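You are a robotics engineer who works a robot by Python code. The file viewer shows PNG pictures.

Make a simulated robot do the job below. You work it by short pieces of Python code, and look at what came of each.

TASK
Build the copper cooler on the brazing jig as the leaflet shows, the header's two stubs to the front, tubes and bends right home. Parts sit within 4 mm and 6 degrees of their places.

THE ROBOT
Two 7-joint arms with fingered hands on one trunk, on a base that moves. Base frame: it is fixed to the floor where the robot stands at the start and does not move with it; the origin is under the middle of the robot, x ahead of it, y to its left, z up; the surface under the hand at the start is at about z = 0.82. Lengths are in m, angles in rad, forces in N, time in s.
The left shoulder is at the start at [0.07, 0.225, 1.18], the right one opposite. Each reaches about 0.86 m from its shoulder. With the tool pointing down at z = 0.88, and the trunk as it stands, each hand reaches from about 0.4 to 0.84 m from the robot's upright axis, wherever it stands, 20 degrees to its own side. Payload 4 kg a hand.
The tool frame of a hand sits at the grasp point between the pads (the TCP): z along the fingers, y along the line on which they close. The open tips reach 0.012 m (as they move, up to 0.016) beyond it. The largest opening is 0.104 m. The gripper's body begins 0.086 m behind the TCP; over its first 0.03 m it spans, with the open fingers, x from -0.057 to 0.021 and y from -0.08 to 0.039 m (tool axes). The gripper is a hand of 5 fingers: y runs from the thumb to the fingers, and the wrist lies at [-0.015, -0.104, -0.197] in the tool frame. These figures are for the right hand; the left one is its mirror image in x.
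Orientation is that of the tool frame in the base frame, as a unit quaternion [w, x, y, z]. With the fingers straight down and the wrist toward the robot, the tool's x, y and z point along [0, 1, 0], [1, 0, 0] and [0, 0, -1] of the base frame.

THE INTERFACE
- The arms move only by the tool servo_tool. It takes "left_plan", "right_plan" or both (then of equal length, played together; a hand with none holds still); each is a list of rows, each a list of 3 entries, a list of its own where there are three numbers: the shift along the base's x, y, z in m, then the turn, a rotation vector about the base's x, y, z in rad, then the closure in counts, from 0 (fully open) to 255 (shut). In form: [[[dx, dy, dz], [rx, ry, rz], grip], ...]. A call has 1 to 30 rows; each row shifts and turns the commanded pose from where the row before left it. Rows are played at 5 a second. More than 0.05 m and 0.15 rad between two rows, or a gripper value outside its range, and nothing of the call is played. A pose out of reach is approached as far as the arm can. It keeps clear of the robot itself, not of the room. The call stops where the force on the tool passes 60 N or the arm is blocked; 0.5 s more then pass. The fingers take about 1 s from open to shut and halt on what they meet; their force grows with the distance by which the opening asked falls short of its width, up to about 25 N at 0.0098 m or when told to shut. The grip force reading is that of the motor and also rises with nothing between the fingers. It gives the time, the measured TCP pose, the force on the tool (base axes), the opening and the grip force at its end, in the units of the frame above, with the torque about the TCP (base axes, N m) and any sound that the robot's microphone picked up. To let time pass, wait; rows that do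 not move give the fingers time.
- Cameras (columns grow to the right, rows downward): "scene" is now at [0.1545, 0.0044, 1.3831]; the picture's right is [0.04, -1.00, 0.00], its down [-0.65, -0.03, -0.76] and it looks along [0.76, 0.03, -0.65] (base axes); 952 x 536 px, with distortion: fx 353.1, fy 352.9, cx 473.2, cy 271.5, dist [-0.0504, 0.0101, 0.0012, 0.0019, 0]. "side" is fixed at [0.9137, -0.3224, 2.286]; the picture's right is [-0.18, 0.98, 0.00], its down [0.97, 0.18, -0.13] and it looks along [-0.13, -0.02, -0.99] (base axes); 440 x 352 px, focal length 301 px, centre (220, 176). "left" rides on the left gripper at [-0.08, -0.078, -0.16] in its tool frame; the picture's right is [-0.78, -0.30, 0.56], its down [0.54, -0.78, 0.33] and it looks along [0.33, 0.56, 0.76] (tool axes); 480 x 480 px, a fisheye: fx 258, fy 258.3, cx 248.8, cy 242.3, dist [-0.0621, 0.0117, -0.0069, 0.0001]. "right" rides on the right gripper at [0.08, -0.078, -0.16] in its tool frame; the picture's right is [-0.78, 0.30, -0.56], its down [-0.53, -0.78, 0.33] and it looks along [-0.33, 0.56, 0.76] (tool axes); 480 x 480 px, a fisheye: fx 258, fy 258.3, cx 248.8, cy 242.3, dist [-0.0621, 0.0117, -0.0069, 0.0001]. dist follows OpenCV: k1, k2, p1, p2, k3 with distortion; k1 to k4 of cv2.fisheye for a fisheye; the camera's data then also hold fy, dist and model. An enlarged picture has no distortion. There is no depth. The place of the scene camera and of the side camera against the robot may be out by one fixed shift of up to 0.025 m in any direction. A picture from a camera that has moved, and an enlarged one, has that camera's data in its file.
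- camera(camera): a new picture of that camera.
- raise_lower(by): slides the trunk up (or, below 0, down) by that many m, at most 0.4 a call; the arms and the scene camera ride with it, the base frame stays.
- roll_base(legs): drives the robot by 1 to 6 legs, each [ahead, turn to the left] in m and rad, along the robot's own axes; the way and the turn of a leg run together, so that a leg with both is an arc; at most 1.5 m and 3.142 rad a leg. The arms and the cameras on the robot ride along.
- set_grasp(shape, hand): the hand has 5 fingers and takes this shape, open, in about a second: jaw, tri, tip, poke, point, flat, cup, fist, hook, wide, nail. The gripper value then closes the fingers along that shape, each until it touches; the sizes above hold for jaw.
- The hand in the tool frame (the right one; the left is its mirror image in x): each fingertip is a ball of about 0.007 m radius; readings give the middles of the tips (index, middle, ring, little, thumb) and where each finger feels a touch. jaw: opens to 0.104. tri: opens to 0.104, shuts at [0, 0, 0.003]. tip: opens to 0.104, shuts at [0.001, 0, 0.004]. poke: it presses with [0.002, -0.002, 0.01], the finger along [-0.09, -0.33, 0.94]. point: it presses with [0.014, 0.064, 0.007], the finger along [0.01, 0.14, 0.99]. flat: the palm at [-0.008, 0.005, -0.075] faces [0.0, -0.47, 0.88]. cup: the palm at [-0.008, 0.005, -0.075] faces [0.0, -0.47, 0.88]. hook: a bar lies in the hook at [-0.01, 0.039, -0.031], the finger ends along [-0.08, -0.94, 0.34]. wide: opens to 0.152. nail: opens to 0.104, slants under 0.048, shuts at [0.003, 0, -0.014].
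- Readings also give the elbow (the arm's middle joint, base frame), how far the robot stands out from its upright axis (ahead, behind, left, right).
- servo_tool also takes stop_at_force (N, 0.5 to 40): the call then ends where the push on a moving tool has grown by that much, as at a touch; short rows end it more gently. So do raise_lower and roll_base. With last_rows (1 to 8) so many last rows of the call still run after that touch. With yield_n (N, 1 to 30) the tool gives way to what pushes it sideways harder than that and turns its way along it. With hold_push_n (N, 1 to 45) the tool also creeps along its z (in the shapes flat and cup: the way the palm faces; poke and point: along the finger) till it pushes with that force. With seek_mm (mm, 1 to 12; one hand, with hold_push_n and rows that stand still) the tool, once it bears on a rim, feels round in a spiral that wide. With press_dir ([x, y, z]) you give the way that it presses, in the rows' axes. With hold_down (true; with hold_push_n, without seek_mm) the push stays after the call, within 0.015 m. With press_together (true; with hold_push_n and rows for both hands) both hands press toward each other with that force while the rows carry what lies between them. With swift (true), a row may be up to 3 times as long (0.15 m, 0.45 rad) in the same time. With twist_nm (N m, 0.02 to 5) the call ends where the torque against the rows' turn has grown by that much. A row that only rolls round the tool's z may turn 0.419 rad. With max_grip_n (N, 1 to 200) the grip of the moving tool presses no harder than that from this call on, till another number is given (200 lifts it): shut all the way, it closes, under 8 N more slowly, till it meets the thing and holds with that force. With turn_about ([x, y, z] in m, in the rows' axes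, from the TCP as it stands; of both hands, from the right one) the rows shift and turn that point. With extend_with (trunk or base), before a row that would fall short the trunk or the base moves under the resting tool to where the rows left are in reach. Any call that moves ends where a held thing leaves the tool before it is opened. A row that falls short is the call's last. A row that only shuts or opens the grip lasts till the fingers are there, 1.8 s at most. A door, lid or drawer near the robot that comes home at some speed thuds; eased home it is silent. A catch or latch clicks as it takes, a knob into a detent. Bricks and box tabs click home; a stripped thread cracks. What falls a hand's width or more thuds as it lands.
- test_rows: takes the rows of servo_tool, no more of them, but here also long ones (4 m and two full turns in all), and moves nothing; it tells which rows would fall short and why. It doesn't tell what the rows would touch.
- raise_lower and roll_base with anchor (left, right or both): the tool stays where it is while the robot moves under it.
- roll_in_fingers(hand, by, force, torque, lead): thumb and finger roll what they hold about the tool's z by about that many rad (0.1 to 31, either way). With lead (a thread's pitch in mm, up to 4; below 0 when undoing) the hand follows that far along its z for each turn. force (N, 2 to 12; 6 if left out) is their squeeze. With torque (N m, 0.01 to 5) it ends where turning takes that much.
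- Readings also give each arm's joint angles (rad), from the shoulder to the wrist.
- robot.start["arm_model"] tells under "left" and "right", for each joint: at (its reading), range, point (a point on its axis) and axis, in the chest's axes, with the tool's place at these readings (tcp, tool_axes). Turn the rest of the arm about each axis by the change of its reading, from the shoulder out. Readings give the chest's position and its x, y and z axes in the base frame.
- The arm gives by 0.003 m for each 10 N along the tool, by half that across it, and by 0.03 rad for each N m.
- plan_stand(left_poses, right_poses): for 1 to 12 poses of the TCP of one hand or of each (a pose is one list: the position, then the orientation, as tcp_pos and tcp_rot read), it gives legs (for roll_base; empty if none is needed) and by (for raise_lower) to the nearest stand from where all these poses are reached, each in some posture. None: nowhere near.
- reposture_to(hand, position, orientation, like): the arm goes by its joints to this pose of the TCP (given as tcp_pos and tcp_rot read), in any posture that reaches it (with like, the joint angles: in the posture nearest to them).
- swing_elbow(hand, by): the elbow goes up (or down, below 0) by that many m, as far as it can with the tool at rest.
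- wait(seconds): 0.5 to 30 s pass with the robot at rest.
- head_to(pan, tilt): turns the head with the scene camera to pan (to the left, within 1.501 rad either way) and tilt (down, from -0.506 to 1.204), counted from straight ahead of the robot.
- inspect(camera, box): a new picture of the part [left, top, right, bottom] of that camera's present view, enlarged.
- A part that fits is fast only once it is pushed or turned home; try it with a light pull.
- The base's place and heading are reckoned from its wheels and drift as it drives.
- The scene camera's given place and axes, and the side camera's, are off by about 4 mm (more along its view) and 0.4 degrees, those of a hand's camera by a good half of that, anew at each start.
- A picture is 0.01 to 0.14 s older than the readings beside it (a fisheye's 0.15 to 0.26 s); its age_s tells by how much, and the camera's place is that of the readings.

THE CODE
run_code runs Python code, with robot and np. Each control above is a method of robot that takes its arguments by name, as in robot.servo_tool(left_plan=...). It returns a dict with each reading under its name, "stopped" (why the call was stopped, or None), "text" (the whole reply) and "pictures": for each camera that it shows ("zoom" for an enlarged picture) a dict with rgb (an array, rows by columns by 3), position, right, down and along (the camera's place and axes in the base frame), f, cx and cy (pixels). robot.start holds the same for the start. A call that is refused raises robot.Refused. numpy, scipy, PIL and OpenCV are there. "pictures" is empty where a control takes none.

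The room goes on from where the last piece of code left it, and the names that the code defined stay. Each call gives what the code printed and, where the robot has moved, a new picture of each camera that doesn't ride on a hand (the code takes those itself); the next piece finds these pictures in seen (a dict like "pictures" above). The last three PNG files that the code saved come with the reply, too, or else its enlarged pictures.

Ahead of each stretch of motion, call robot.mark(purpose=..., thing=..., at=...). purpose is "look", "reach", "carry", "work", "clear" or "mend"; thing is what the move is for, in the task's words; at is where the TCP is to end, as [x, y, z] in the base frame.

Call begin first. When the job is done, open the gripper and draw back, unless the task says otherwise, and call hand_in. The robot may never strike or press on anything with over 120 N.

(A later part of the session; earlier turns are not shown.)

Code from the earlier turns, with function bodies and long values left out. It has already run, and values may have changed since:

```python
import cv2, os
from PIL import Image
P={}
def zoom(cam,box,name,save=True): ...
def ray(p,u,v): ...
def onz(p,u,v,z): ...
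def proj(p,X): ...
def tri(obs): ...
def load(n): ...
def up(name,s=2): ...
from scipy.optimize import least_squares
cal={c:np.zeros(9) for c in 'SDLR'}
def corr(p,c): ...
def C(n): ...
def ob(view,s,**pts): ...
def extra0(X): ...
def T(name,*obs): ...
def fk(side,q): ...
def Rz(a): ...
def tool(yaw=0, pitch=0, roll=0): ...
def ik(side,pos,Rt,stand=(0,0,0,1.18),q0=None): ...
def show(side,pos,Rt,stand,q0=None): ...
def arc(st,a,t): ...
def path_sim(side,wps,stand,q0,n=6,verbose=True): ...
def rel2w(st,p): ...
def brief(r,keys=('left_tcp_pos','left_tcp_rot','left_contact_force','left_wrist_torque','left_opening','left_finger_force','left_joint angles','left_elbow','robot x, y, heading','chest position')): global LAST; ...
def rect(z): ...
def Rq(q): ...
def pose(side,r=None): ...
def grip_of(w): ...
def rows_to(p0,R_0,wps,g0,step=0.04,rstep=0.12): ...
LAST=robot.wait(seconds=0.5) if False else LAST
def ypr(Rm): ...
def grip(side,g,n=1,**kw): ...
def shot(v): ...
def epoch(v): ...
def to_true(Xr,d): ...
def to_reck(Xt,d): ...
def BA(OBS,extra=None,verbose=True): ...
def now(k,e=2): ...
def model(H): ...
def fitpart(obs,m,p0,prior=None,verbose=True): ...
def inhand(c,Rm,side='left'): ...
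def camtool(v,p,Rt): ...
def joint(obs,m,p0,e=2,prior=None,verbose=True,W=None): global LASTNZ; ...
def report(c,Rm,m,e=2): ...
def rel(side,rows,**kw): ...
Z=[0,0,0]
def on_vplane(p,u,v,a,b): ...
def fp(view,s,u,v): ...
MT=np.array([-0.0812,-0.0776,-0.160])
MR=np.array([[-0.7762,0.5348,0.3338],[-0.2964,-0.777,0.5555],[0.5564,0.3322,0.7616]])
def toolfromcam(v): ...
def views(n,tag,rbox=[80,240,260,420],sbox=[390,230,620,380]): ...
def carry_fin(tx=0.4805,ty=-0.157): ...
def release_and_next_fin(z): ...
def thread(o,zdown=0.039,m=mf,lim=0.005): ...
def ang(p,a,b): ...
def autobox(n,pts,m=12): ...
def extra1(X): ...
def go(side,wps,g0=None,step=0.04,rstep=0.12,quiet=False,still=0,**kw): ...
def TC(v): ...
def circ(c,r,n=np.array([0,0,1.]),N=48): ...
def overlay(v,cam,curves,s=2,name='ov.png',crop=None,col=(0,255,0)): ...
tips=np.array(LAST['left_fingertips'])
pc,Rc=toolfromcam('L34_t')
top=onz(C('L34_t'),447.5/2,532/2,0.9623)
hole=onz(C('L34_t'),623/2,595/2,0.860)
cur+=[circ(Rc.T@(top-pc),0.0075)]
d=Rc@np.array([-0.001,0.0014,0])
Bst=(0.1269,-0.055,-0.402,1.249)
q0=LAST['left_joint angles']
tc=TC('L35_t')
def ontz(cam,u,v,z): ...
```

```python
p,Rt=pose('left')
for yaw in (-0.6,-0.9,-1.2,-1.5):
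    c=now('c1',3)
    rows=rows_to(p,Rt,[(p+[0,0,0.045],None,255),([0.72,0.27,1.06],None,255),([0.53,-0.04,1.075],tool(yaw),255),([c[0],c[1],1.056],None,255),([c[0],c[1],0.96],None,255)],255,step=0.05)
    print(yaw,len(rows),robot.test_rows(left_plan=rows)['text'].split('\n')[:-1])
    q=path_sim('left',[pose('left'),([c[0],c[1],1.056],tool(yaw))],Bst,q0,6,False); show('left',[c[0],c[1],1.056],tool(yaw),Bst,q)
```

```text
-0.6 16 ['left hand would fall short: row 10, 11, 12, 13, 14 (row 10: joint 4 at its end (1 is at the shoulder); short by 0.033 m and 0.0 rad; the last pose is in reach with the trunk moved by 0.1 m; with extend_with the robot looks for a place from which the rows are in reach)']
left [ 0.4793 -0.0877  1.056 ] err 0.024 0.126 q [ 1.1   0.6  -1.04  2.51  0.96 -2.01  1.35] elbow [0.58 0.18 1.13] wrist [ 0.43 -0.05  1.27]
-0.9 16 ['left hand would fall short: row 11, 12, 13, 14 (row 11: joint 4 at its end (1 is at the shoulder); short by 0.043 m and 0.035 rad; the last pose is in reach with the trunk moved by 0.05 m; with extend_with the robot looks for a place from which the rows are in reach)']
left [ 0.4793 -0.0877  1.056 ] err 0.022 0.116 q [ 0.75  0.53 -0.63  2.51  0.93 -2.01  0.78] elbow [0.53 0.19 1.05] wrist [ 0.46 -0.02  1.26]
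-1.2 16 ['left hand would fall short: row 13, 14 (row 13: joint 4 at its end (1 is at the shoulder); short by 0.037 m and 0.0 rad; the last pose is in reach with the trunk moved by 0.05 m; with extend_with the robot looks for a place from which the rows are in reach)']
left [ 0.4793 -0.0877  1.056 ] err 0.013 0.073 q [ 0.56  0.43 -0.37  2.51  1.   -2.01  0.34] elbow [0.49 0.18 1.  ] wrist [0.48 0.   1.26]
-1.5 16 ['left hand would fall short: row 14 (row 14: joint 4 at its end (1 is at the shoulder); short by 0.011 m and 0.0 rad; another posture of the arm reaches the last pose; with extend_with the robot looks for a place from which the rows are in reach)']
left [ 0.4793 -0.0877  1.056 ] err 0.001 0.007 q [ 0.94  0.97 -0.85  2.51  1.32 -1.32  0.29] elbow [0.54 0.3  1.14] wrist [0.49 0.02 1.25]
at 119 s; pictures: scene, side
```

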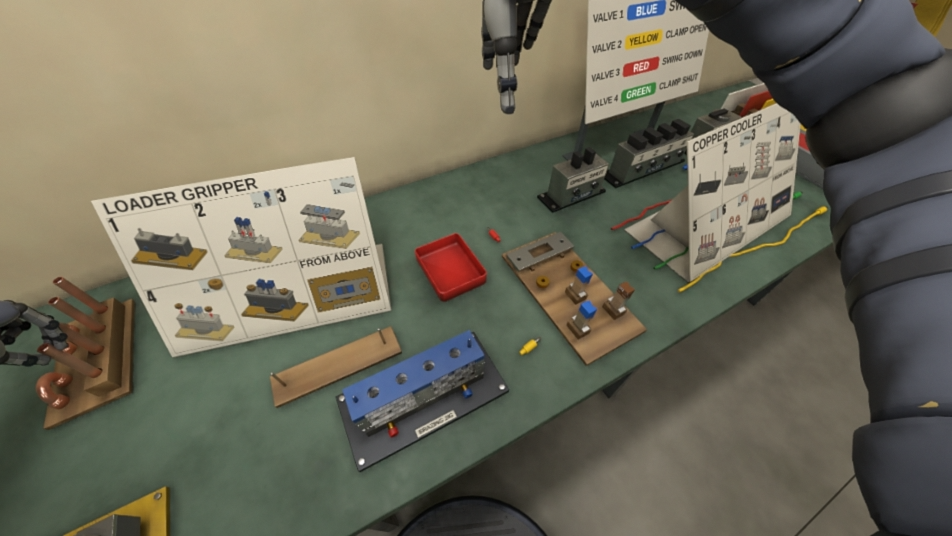

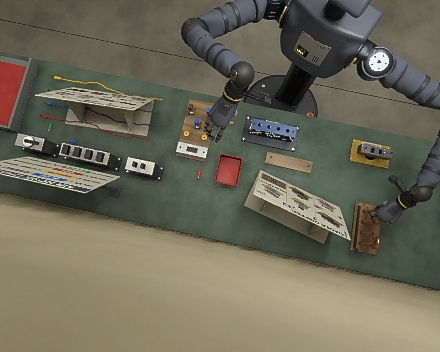

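```python
def onx(cam,u,v,x):
    o,d=ray(cam,u/2,v/2); return o+d*(x-o[0])/d[0]
for nm,uv,xs in (('DIP',(392,380),(-0.016,-0.018)),('PIP',(310,293),(-0.017,-0.02)),('thumbIP',(415,622),(-0.008,-0.011))):
    print(nm,[onx(tc,*uv,x) for x in xs])
print('S34 tri', )
pc,Rc=toolfromcam('L34_t')
for nm,a,b in (('DIP',(368,322),(200,157)),('PIP',(287,243),(157,118)),('thIP',(436,698),(27,288))):
    Y,e=tri([(C('L34_t'),a[0]/2,a[1]/2),(C('S34_t'),*b)]); print(nm,Rc.T@(Y-pc),e)
for k,yaw in (('c1',-1.7),('c1',-1.85),('c2',-1.4),('c2',-1.6),('c3',-0.9),('c3',-1.2),('c4',-0.6),('c4',-0.9)):
    c=now(k,3)
    rows=rows_to(p,Rt,[(p+[0,0,0.045],None,255),([0.72,0.27,1.06],tool(-0.8),255),([0.56,c[1]+0.04,1.075],tool(yaw),255),([c[0],c[1],1.056],None,255),([c[0],c[1],0.96],None,255)],255,step=0.05)
    print(k,yaw,len(rows),robot.test_rows(left_plan=rows)['text'].split('\n')[:-1])
```

```text
DIP [array([-0.016 ,  0.019 , -0.0101]), array([-0.018 ,  0.016 , -0.0148])]
PIP [array([-0.017 ,  0.0286, -0.0321]), array([-0.02  ,  0.0236, -0.0382])]
thumbIP [array([-0.008 , -0.0248, -0.017 ]), array([-0.011 , -0.0269, -0.023 ])]
S34 tri
DIP [-0.0148  0.0337 -0.0071] [0.001, 0.001]
PIP [-0.0171  0.0386 -0.0336] [0.0007, 0.0007]
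thIP [-0.0057 -0.0364 -0.014 ] [0.0008, 0.0008]
c1 -1.7 16 ['every row is in reach']
c1 -1.85 17 ['every row is in reach']
c2 -1.4 16 ['every row is in reach']
c2 -1.6 16 ['every row is in reach']
c3 -0.9 17 ['every row is in reach']
c3 -1.2 17 ['every row is in reach']
c4 -0.6 18 ['every row is in reach']
c4 -0.9 18 ['every row is in reach']
at 119 s; pictures: scene, side
```

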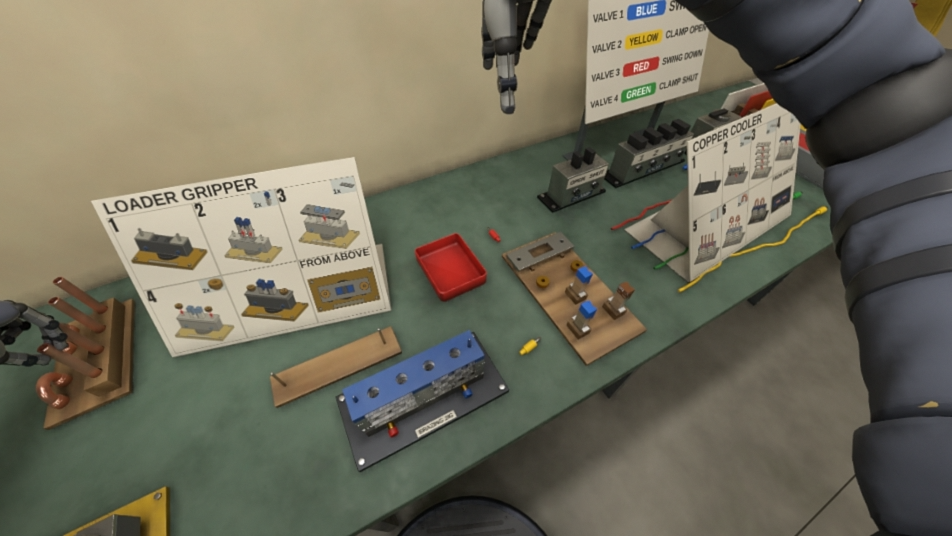

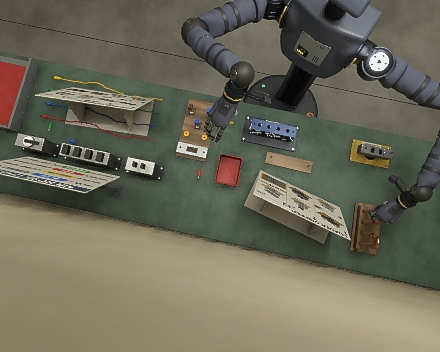

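```python
def carry_tube(k,yaw,zh=1.058,off=(-0.0005,0.0005)):
    p,Rt=pose('left'); c=now(k,3); Rg=tool(yaw); t=np.array([c[0],c[1],zh])-Rg@np.array([off[0],off[1],0])
    robot.mark(purpose='carry',thing='tube',at=[c[0],c[1],0.963])
    y0=ypr(Rt)[0]
    return go('left',[(p+[0,0,0.012],None,255,0.006),(p+[0,0,0.045],None,255,0.017),([p[0]-0.06,0.27,1.055],tool(0.8*y0+0.2*yaw),255),([0.555,c[1]+0.05,1.078],tool(yaw+0.1),255,0.045),(t+[0.012,0.008,0.006],Rg,255,0.035),(t,Rg,255)],still=1,rstep=0.14)
r=carry_tube('c1',-1.75)
print(r.get('left_touch'))
def tubeviews(n):
    zoom('left',[170,170,370,370],'L%d_t'%n,False);up('L%d_t'%n)
    zoom('scene',[310,300,520,470],'S%d_t'%n)
    zoom('right',[0,300,130,430],'R%d_t'%n,False);up('R%d_t'%n)
tubeviews(36)
```

```text
stopped: None | clock 123.2
  left_tcp_pos [0.48, -0.0884, 1.0581]
  left_contact_force [0.1, 0.2, 0.5]
  left_wrist_torque [0.0, 0.01, 0.01]
  left_opening 0.0008
  left_finger_force 17.3
  left_joint angles [1.344, 1.094, -1.307, 2.44, 1.562, -1.045, -0.014]
  left_elbow [0.544, 0.32, 1.2196]
  chest position [0.1273, -0.055, 1.2527]
  >> left_touch: [[-0.0103, 0.0096, 0.0046], -, -, -, [-0.001, -0.0037, 0.0015]]
  >> left joints allow a turn about the tool's z of: [3.491, -0.175]
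  ypr [-1.753  -0.0038 -0.0024]
[[-0.0103, 0.0096, 0.0046], None, None, None, [-0.001, -0.0037, 0.0015]]
at 123 s; pictures: scene, side, L36_t.png, S36_t.png, R36_t.png
```

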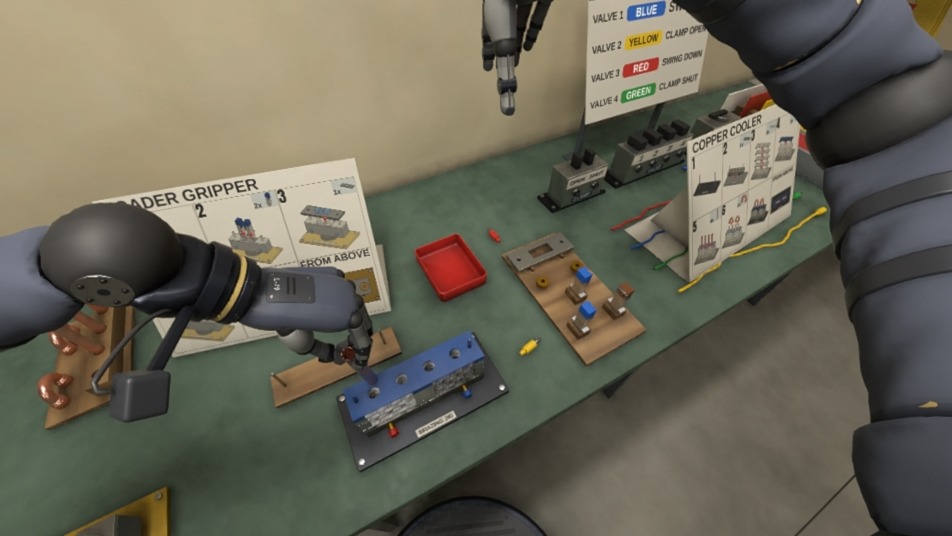

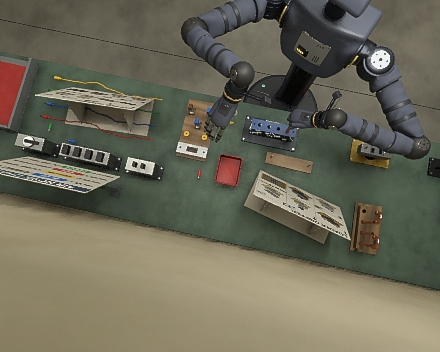

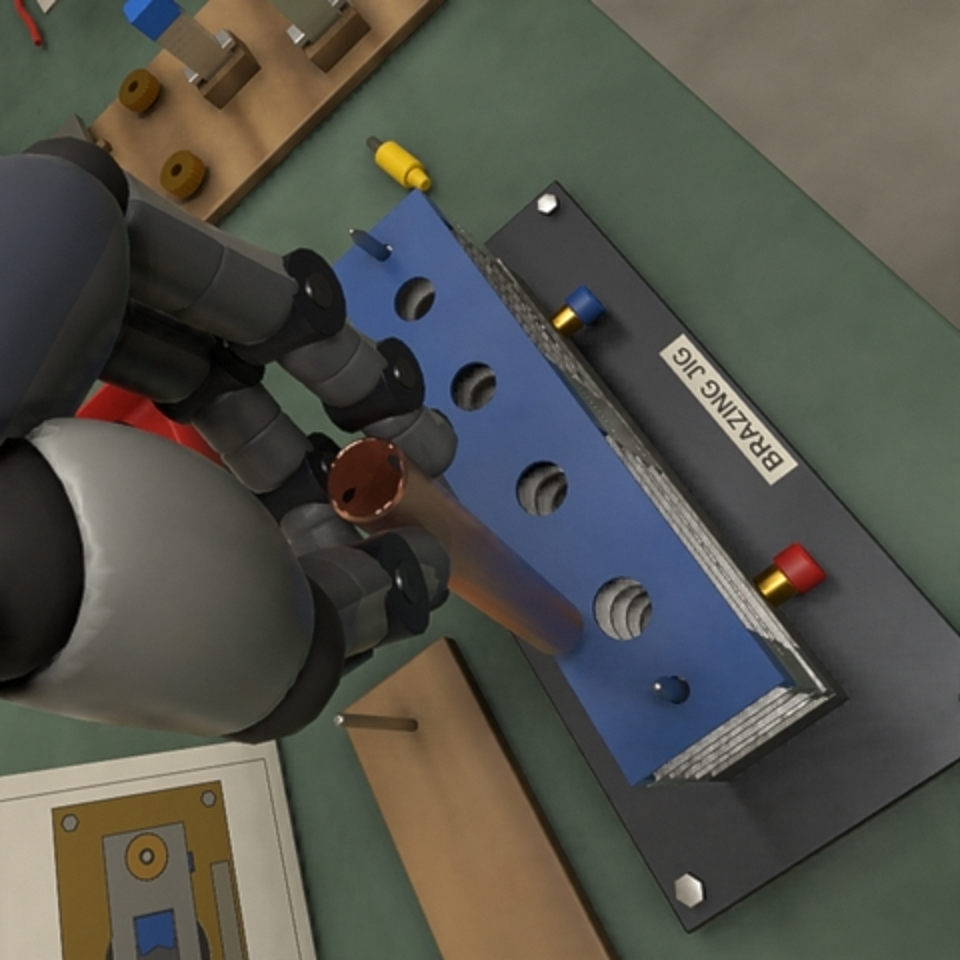

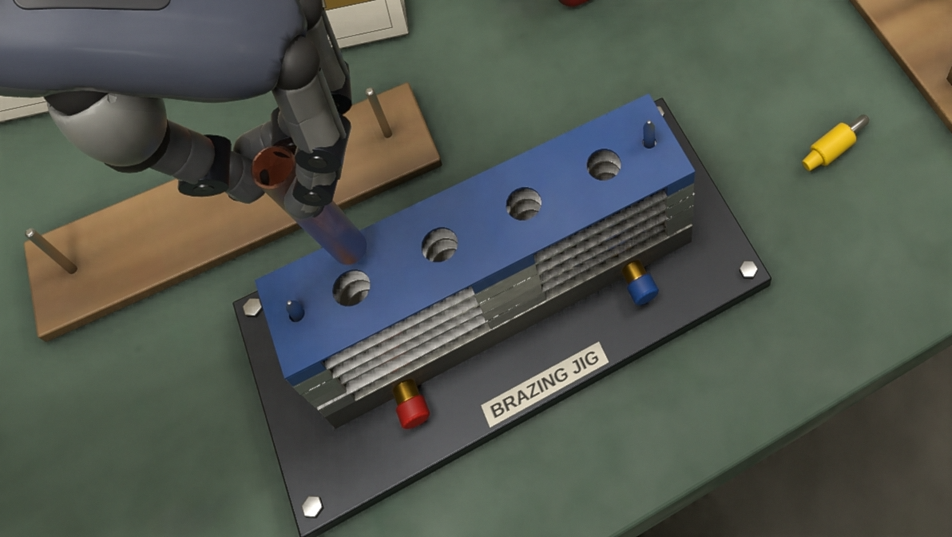

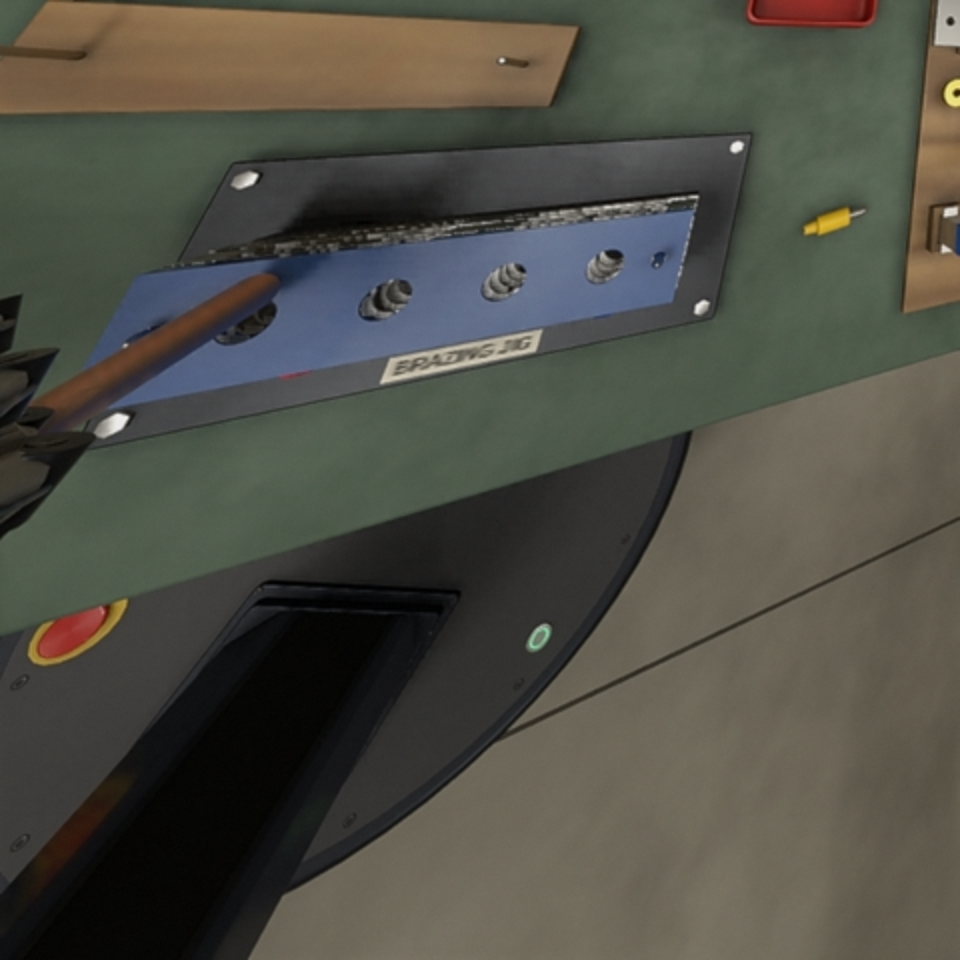

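```python
from scipy.ndimage import map_coordinates, gaussian_filter
print(LAST['left_fingertips'])
def camfix(v,s,wpts,e=3):
    """camera of view v, corrected on known world points"""
    Y=[now(k,e) for k in wpts]; uv=np.array(list(wpts.values()))/s
    def res(x):
        c=cal[v[0]].copy(); c[:6]+=x
        return np.r_[((proj(corr(P[v],c),Y)-uv)/0.4).ravel(),x/np.array([.002]*3+[.001]*3)]
    sol=least_squares(res,np.zeros(6),x_scale=0.001,loss='soft_l1',f_scale=2); c=cal[v[0]].copy(); c[:6]+=sol.x
    print(' cam',v,'rms %.2f'%(0.4*np.sqrt((sol.fun[:-6]**2).mean())),sol.x*1000)
    return corr(P[v],c)
def lab(v):
    if 'lab' not in P[v]: P[v]['lab']=gaussian_filter(cv2.cvtColor(P[v]['rgb'],cv2.COLOR_RGB2LAB).astype(float)*np.array([0.6,1.5,1.5]),(0.7,0.7,0))
    return P[v]['lab']
def edge_search(v,uv,nrm,rng):
    L=lab(v); t=np.arange(-rng,rng+0.01,0.25)
    pts=uv[:,None,:]+t[None,:,None]*nrm[:,None,:]-0.5
    pr=np.stack([map_coordinates(L[...,c],[pts[...,1],pts[...,0]],order=1,mode='nearest') for c in range(3)],-1)
    g=np.linalg.norm(pr[:,4:]-pr[:,:-4],axis=-1); tt=t[2:-2]
    gw=g*np.exp(-0.5*(tt/(rng*0.8))**2); i=gw.argmax(1)
    return uv+tt[i][:,None]*nrm, g[np.arange(len(i)),i]
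def tube_curves(top,bot,cam,lo=0.35,hi=0.99,rim=True,r=0.0075):
    ax=(bot-top)/np.linalg.norm(bot-top); w=top-cam['position']; w=w-(w@ax)*ax; dist=np.linalg.norm(w); w/=dist; s=np.cross(ax,w)
    a=np.arcsin(min(0.9,r/dist)); t=np.linspace(lo,hi,22)[:,None]; cu=[]
    for sg in (1,-1): cu.append(top+(bot-top)*t+r*(sg*s*np.cos(a)-w*np.sin(a)))
    if hi>0.95:
        th=np.linspace(-1.25,1.25,16)[:,None]; cu.append(bot+r*(-w*np.cos(th)+s*np.sin(th)))
    if rim:
        th=np.linspace(-1.9,1.9,24)[:,None]; cu.append(top+r*(w*np.cos(th)+s*np.sin(th)))
    return cu
def edgefit(x0,curvefn,cams,prior=None,rngs=(8,5,3,2)):
    x=np.array(x0,float)
    for rng in rngs:
        T_={}
        for v,cam in cams.items():
            tg=[];ns=[];ws=[]
            for cu in curvefn(x,v,cam):
                uv=proj(cam,cu); d=np.gradient(uv,axis=0); n=np.stack([-d[:,1],d[:,0]],1); n/=np.linalg.norm(n,axis=1)[:,None]+1e-9
                q,g=edge_search(v,uv,n,rng*(1.4 if v[0]=='S' else 1)); tg.append(q);ns.append(n);ws.append(np.clip(g/12,0,1))
            T_[v]=(np.vstack(tg),np.vstack(ns),np.concatenate(ws))
        def res(x):
            r=[((proj(cam,np.vstack(curvefn(x,v,cam)))-T_[v][0])*T_[v][1]).sum(1)*T_[v][2] for v,cam in cams.items()]
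            if prior: r.append(prior(x))
            return np.concatenate(r)
        s=least_squares(res,x,x_scale=0.001,loss='cauchy',f_scale=max(0.6,rng/4)); x=s.x
    print(' edge fit median |r| %.2f'%np.median(np.abs(s.fun)))
    return x
def montage(items,name='ov.png',size=640):
    out=[]
    for v,cam,curves in items:
        uv=proj(cam,np.vstack(curves)); c=(uv.min(0)+uv.max(0))/2; h=(uv.max(0)-uv.min(0)).max()/2*1.25; s=size/(2*h)
        M=np.float32([[s,0,-(c[0]-h)*s+0.5*s-0.5],[0,s,-(c[1]-h)*s+0.5*s-0.5]]); im=cv2.warpAffine(P[v]['rgb'],M,(size,size),flags=cv2.INTER_CUBIC)
        for cu in curves:
            for q in (proj(cam,cu)-(c-h))*s-0.5: cv2.circle(im,tuple(int(round(a*16)) for a in q),20,(0,255,0),-1,cv2.LINE_AA,4)
        out.append(im)
    Image.fromarray(np.hstack(out)).save(name)
cams={'L36_t':camfix('L36_t',2,dict(c1=(623,608.5),c2=(542,488.5),c3=(473.5,386),c4=(415,299),cFR=(417,189),cFL=(790,684),cBL=(631,785),bFR=(547.5,203),bBL=(689.5,889))),
      'S36_t':camfix('S36_t',1,dict(c1=(351.5,288),c2=(440,245),c3=(524,204),c4=(604,164.5),cBL=(256,280),cFL=(285,377),cFR=(694,173),cBR=(649,94),bFL=(313,506.5),bFR=(748.5,269.5))),
      'R36_t':camfix('R36_t',2,dict(c2=(385.5,299.5),c3=(504,282),c4=(605,266),cFR=(673,301),bBL=(245,180),bBR=(736.5,147.5),bFR=(701.5,307)))}
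top,e1=tri([(cams['L36_t'],367/2,480/2),(cams['S36_t'],273.5,167)]); bot,e2=tri([(cams['L36_t'],556/2,627/2),(cams['S36_t'],349,247),(cams['R36_t'],252/2,293/2)])
print(top,e1,bot,e2,np.linalg.norm(top-bot))
LIM={'L':(0.35,True),'S':(0.45,True),'R':(0.55,False)}
def tfn(x,v,cam): return tube_curves(x[:3],x[3:6],cam,LIM[v[0]][0],0.99,LIM[v[0]][1])
x=edgefit(np.r_[top,bot],tfn,cams); top,bot=x[:3],x[3:6]
print(top,bot,np.linalg.norm(top-bot),'bot-hole',bot-now('c1',3),'tilt',(bot-top)[:2]/0.132)
montage([(v,c,tfn(x,v,c)) for v,c in cams.items()])
```

```text
[[-0.0143, 0.0105, 0.0042], [0.0103, -0.0028, -0.001], [0.025, -0.0041, -0.0657], [0.0366, -0.0048, -0.0718], [-0.0011, -0.0069, 0.0019]]
 cam L36_t rms 0.75 [-1.2564  1.6841  1.1454  2.6932 -0.1771 -3.079 ]
 cam S36_t rms 0.52 [ 0.4756 -1.7557 -0.4477  0.3793  1.1212 -1.6622]
 cam R36_t rms 0.34 [-0.303  -1.1073  0.6144 -0.9534  0.4351 -0.8047]
[ 0.4716 -0.0885  1.0685] [0.0, 0.0] [ 0.4936 -0.0918  0.9394] [0.0017, 0.0025, 0.0014] 0.13098441796340318
 edge fit median |r| 0.22
[ 0.472  -0.0886  1.0682] [ 0.4939 -0.0924  0.944 ] 0.12622986341636808 bot-hole [ 0.0147 -0.0047  0.0179] tilt [ 0.1666 -0.0287]
at 123 s; pictures: ov.png
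```

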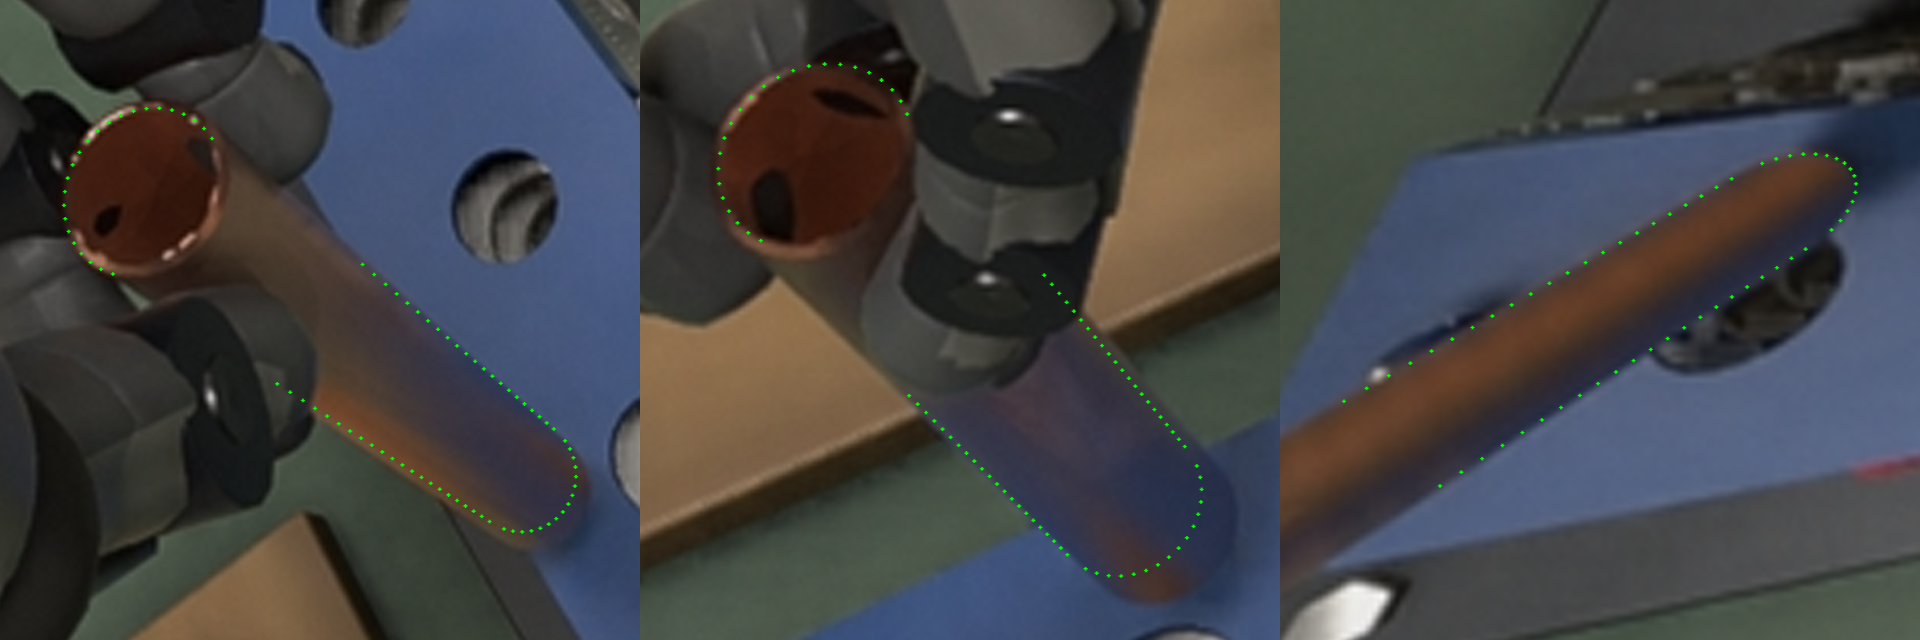

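```python
def tfn(x,v,cam): return tube_curves(x[:3],x[3:6],cam,LIM[v[0]][0],0.99,LIM[v[0]][1],r=x[6])
LIM={'L':(0.42,True),'S':(0.6,True),'R':(0.55,False)}
x=edgefit(np.r_[0.4716,-0.0885,1.0685,0.4936,-0.0918,0.9385,0.008],tfn,cams,rngs=(4,3,2,2)); top,bot=x[:3],x[3:6]
print(top,bot,x[6],np.linalg.norm(top-bot),'bot-hole',bot-now('c1',3),'tilt',(bot-top)[:2]/0.132)
montage([(v,c,tfn(x,v,c)) for v,c in cams.items()])
```

```text
edge fit median |r| 0.17
[ 0.4716 -0.0884  1.0679] [ 0.4976 -0.0935  0.9284] 0.00795534599105417 0.14201302391620105 bot-hole [ 0.0183 -0.0057  0.0023] tilt [ 0.1975 -0.038 ]
at 123 s; pictures: ov.png
```

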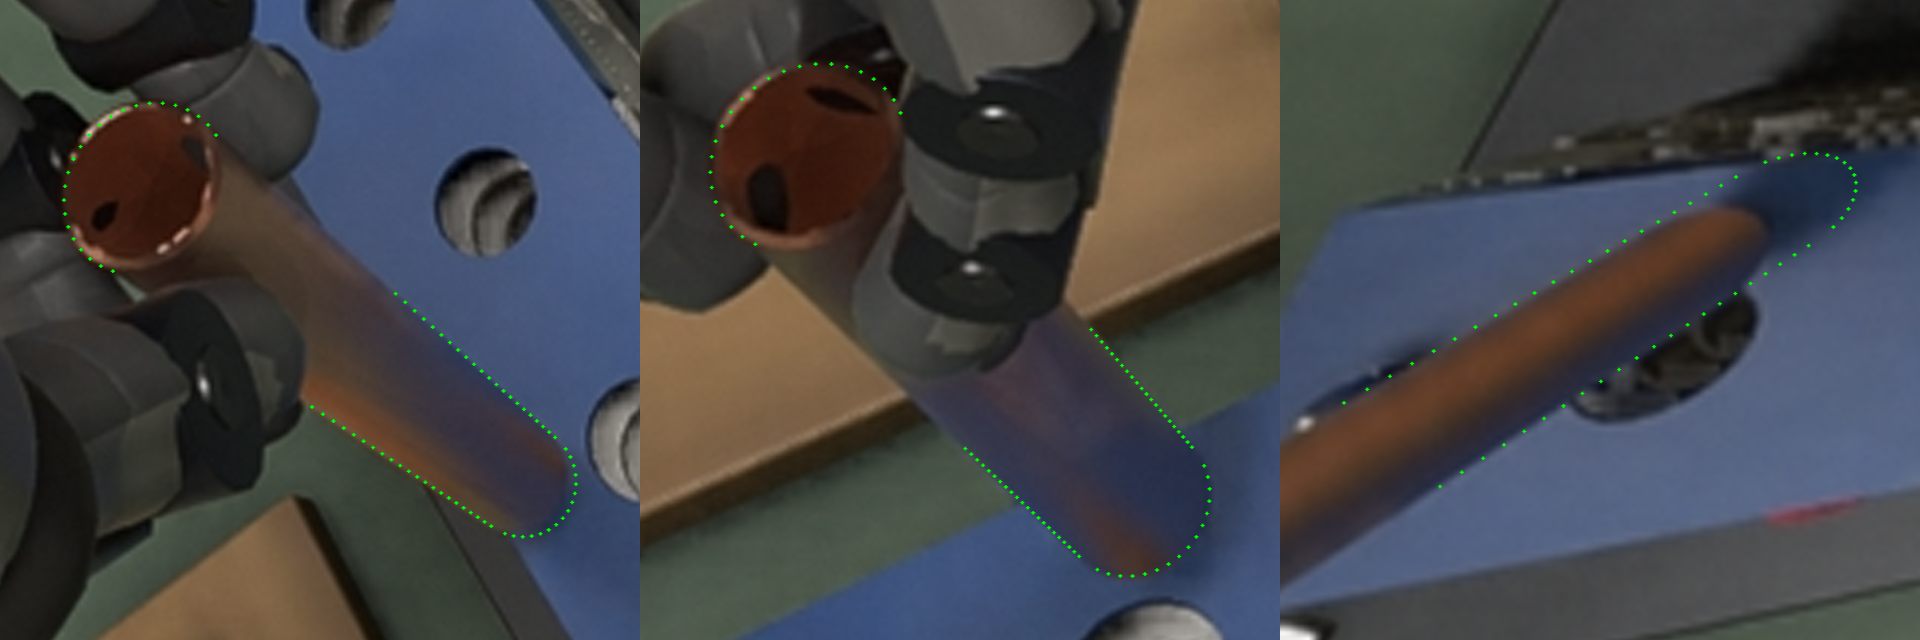

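```python
pri=lambda x:np.array([(np.linalg.norm(x[:3]-x[3:6])-0.131)/0.0003,(x[6]-0.0079)/0.0001]*6)
x=edgefit(np.r_[0.4716,-0.0885,1.068,0.4945,-0.0925,0.939,0.008],tfn,cams,prior=pri,rngs=(5,3,2,2)); top,bot=x[:3],x[3:6]
print(top,bot,x[6],np.linalg.norm(top-bot),'bot-hole',bot-now('c1',3),'tilt',(bot-top)[:2]/0.131)
montage([(v,c,tfn(x,v,c)) for v,c in cams.items()])
for sub in (['L36_t'],['S36_t'],['L36_t','R36_t']):
    y=edgefit(x,tfn,{k:cams[k] for k in sub},prior=lambda y:np.r_[pri(y),[(y[2]-1.068)/0.0003]*3],rngs=(5,3,2,2)); print(sub,y)
```

```text
edge fit median |r| 0.20
[ 0.4718 -0.0885  1.0674] [ 0.4956 -0.093   0.9386] 0.007919924881722957 0.1310101339355157 bot-hole [ 0.0163 -0.0053  0.0126] tilt [ 0.1816 -0.0343]
 edge fit median |r| 0.01
['L36_t'] [ 0.4716 -0.0885  1.068   0.4953 -0.0915  0.9392  0.0079]
 edge fit median |r| 0.07
['S36_t'] [ 0.4714 -0.0885  1.068   0.4924 -0.0942  0.9388  0.0079]
 edge fit median |r| 0.20
['L36_t', 'R36_t'] [ 0.4717 -0.0886  1.068   0.4953 -0.0926  0.9392  0.0079]
at 123 s; pictures: ov.png
```

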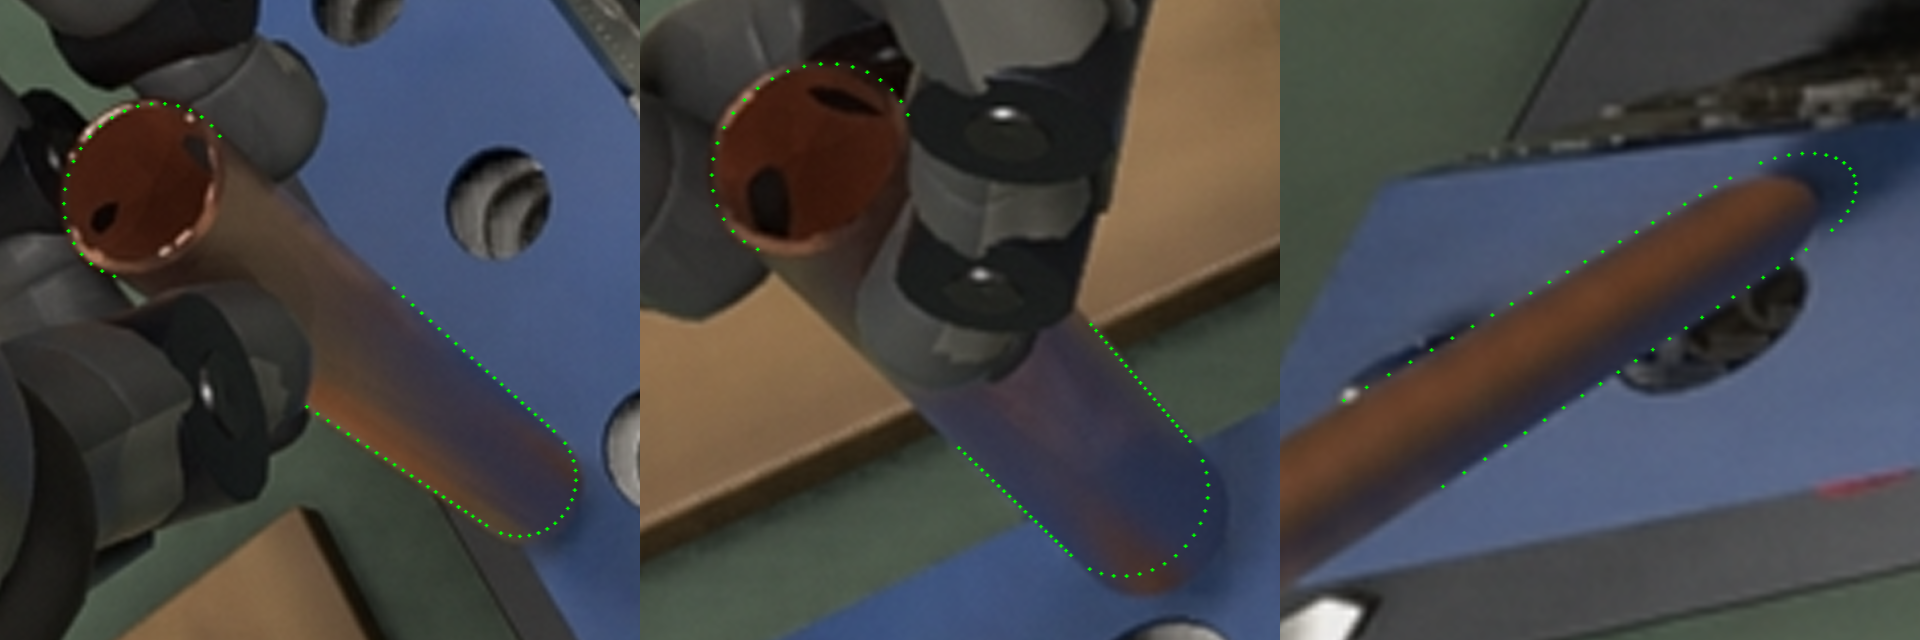

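```python
robot.mark(purpose='mend',thing='tube',at=[0.4857,-0.0871,1.056])
r=rel('left',[([0.0019,0.0004,-0.0005],[0.011,0.057,0],None)]*3+[(Z,Z,None)]*2)
print(r['left_fingertips'],r['left_joint angles'])
tubeviews(37)
```

```text
stopped: None | clock 124.3
  left_tcp_pos [0.4847, -0.0866, 1.0575]
  left_contact_force [-0.9, -0.1, -0.4]
  left_wrist_torque [-0.01, 0.04, 0.04]
  left_opening 0.0
  >> left_mean force: [0.22, 0.38, -0.39]
  >> left_touch: [[-0.01, 0.0123, 0.003], [0.0036, 0.0015, -0.0022], -, -, [-0.0003, -0.002, 0.0017]]
  >> right_mean force: [-0.03, -0.25, 0.17]
  >> left joints allow a turn about the tool's z of: [3.316, -0.524]
  ypr [-1.7519 -0.0022 -0.1752]
[[-0.0121, 0.0136, 0.0051], [0.0089, -0.0023, -0.0011], [0.025, -0.0041, -0.0657], [0.0366, -0.0048, -0.0718], [-0.0006, -0.0058, 0.0024]] [1.318, 1.08, -1.295, 2.311, 1.766, -1.07, -0.124]
at 124 s; pictures: scene, side, L37_t.png, S37_t.png, R37_t.png
```

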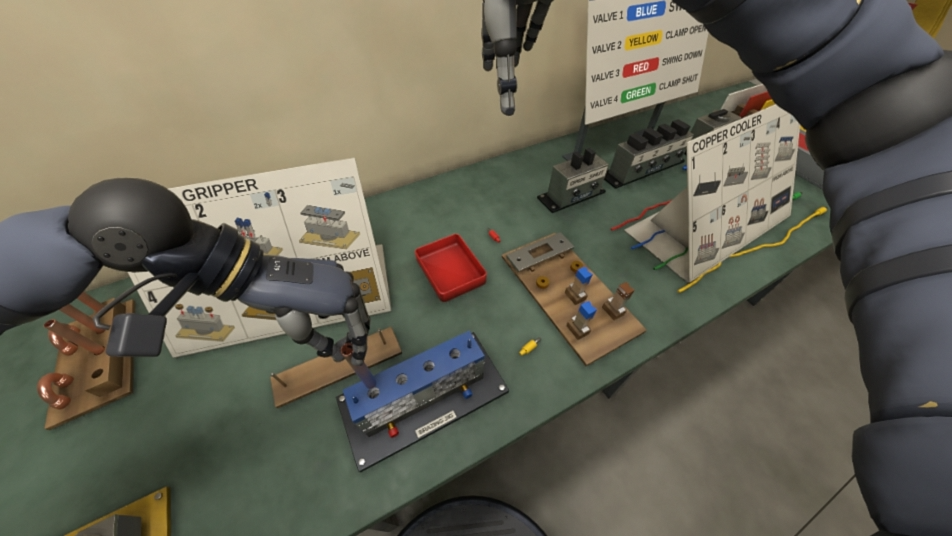

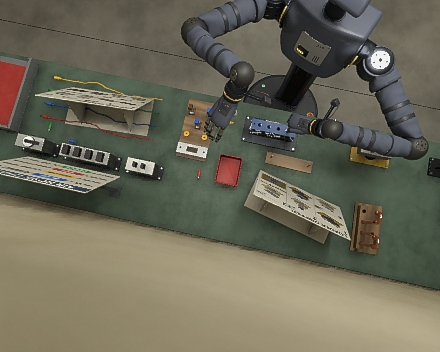

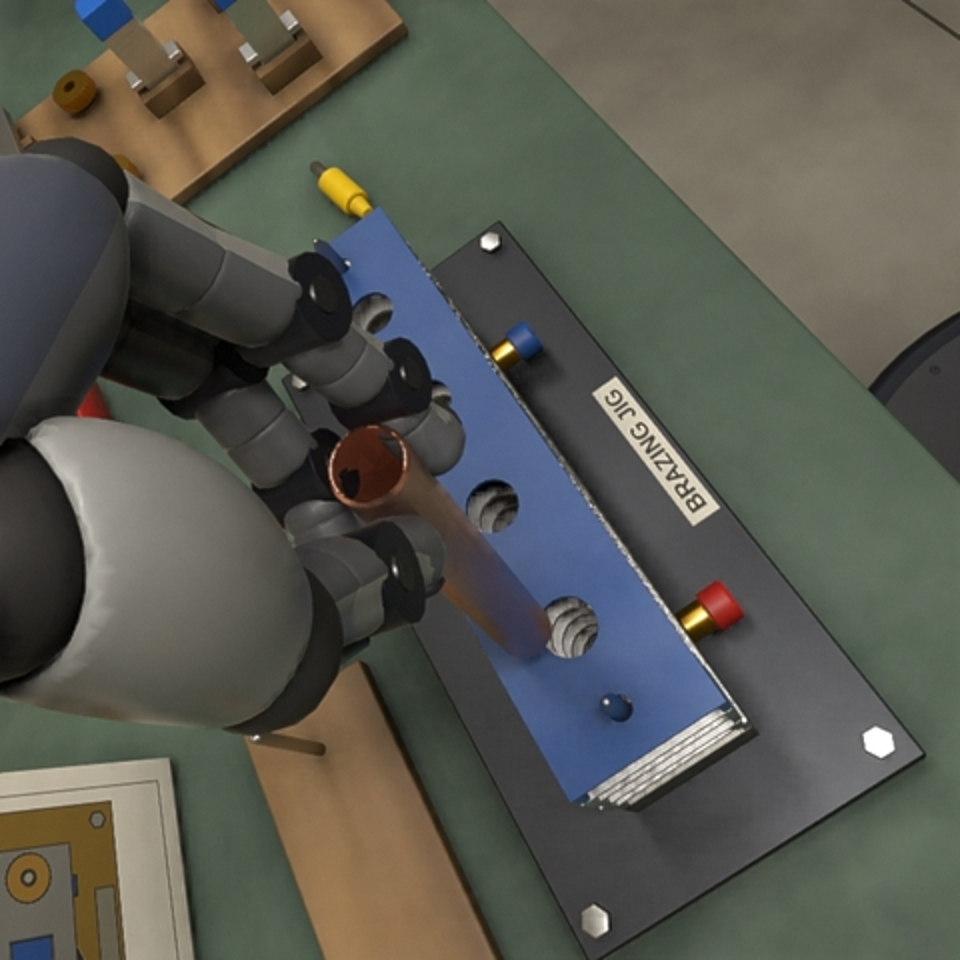

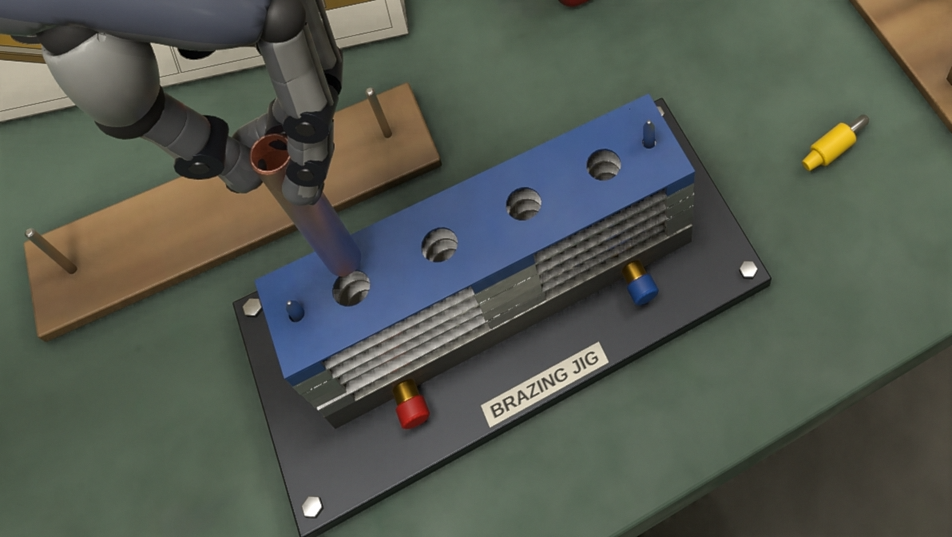

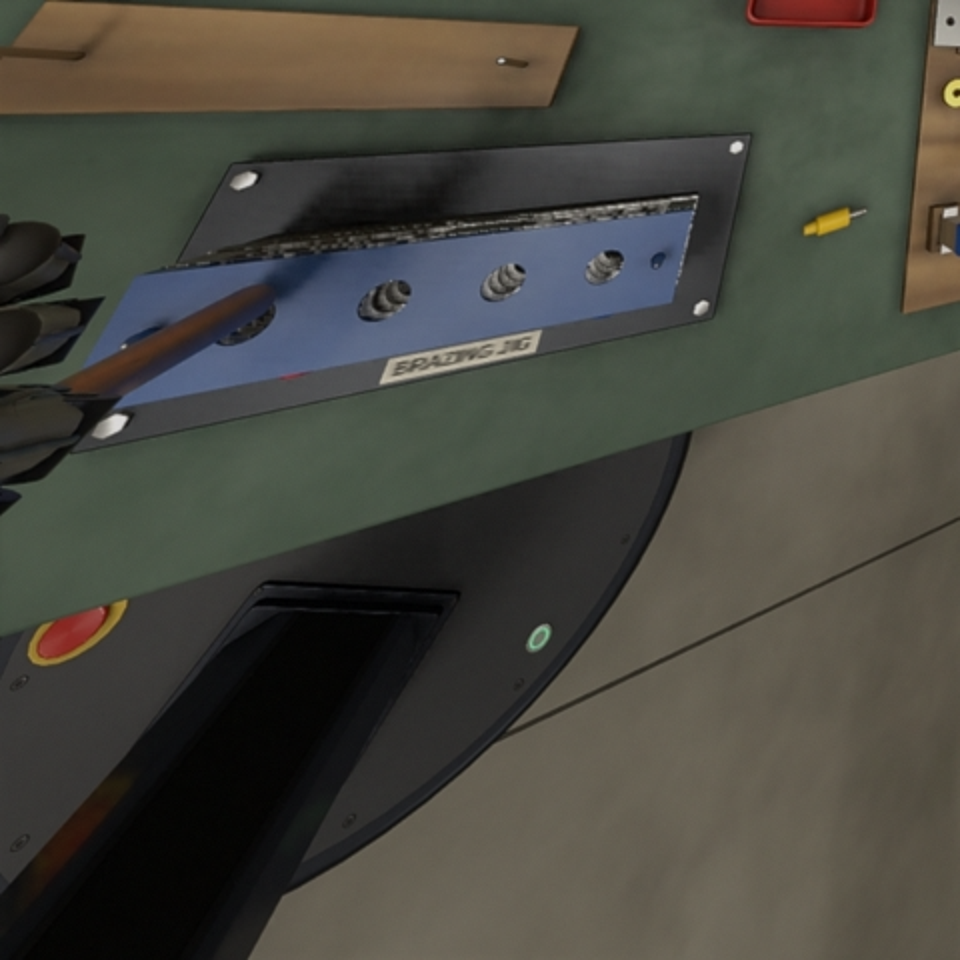

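```python
SW=dict(c2=(440,245),c3=(524,204),c4=(604,164.5),cBL=(256,280),cFL=(285,377),cFR=(694,173),cBR=(649,94),bFL=(313,506.5),bFR=(748.5,269.5))
cams={'L37_t':camfix('L37_t',2,dict(c1=(569,626.5),c2=(492.5,506),cFR=(379,206),cFL=(731,708),cBL=(570,802),bFR=(490,241.5),bBL=(595,920),bFL=(879,742))),
      'S37_t':camfix('S37_t',1,SW),
      'R37_t':camfix('R37_t',2,dict(c2=(384.5,300),c3=(503,282.5),c4=(604,266.5),cFR=(672.5,301.5),bBL=(244,180.5),bBR=(736.5,147.5),bFR=(701,307.5),bFL=(109,426)))}
top,e1=tri([(cams['L37_t'],369/2,467/2),(cams['S37_t'],270,154)]); bot,e2=tri([(cams['L37_t'],526/2,632/2),(cams['S37_t'],344,259),(cams['R37_t'],246/2,302/2)])
print(top,e1,bot,e2,np.linalg.norm(top-bot))
def prL(L): return lambda x:np.array([(np.linalg.norm(x[:3]-x[3:6])-L)/0.0003,(x[6]-0.0079)/0.0001]*6)
for L in (0.125,0.131):
    x=edgefit(np.r_[top,bot,0.0079],tfn,cams,prior=prL(L),rngs=(4,3,2,2)); print(L,x,'bot-hole',x[3:6]-now('c1',3),'tilt',(x[3:5]-x[:2])/L)
    for sub in (['L37_t'],['S37_t'],['L37_t','R37_t']):
        y=edgefit(x,tfn,{k:cams[k] for k in sub},prior=lambda y:np.r_[prL(L)(y),[(y[2]-x[2])/0.0003]*3],rngs=(4,3,2,2)); print('  ',sub,y)
    montage([(v,c,tfn(x,v,c)) for v,c in cams.items()],name='ov%d.png'%(L*1000))
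```

```text
cam L37_t rms 0.99 [ 0.8978 -0.8255  0.8352  3.6428  0.4436 -1.2006]
 cam S37_t rms 0.54 [ 0.5452 -1.7507 -0.3588  0.3307  1.0807 -1.6866]
 cam R37_t rms 0.36 [ 0.7132 -0.2382  0.3378 -1.6301  0.9599 -0.5605]
[ 0.4775 -0.0892  1.0691] [0.0006, 0.0006] [ 0.4893 -0.09    0.9376] [0.0004, 0.0003, 0.0005] 0.1320455797390916
 edge fit median |r| 0.25
0.125 [ 0.4781 -0.0901  1.0682  0.4886 -0.0899  0.9381  0.0079] bot-hole [ 0.0093 -0.0022  0.012 ] tilt [0.0841 0.0021]
 edge fit median |r| 0.18
   ['L37_t'] [ 0.4782 -0.0903  1.0681  0.4885 -0.0896  0.9436  0.0079]
 edge fit median |r| 0.15
   ['S37_t'] [ 0.4768 -0.0902  1.0682  0.4859 -0.0902  0.9435  0.0079]
 edge fit median |r| 0.11
   ['L37_t', 'R37_t'] [ 0.4781 -0.0902  1.0681  0.4889 -0.092   0.9436  0.0079]
 edge fit median |r| 0.23
0.131 [ 0.4781 -0.0901  1.0683  0.4886 -0.0899  0.9377  0.0079] bot-hole [ 0.0094 -0.0022  0.0117] tilt [0.0808 0.0018]
 edge fit median |r| 0.13
   ['L37_t'] [ 0.4781 -0.0902  1.0683  0.4893 -0.0911  0.9377  0.0079]
 edge fit median |r| 0.15
   ['S37_t'] [ 0.4767 -0.0902  1.0683  0.4886 -0.0898  0.9378  0.0079]
 edge fit median |r| 0.17
   ['L37_t', 'R37_t'] [ 0.4782 -0.0902  1.0682  0.4892 -0.0914  0.9377  0.0079]
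at 124 s; pictures: ov125.png, ov131.png
```

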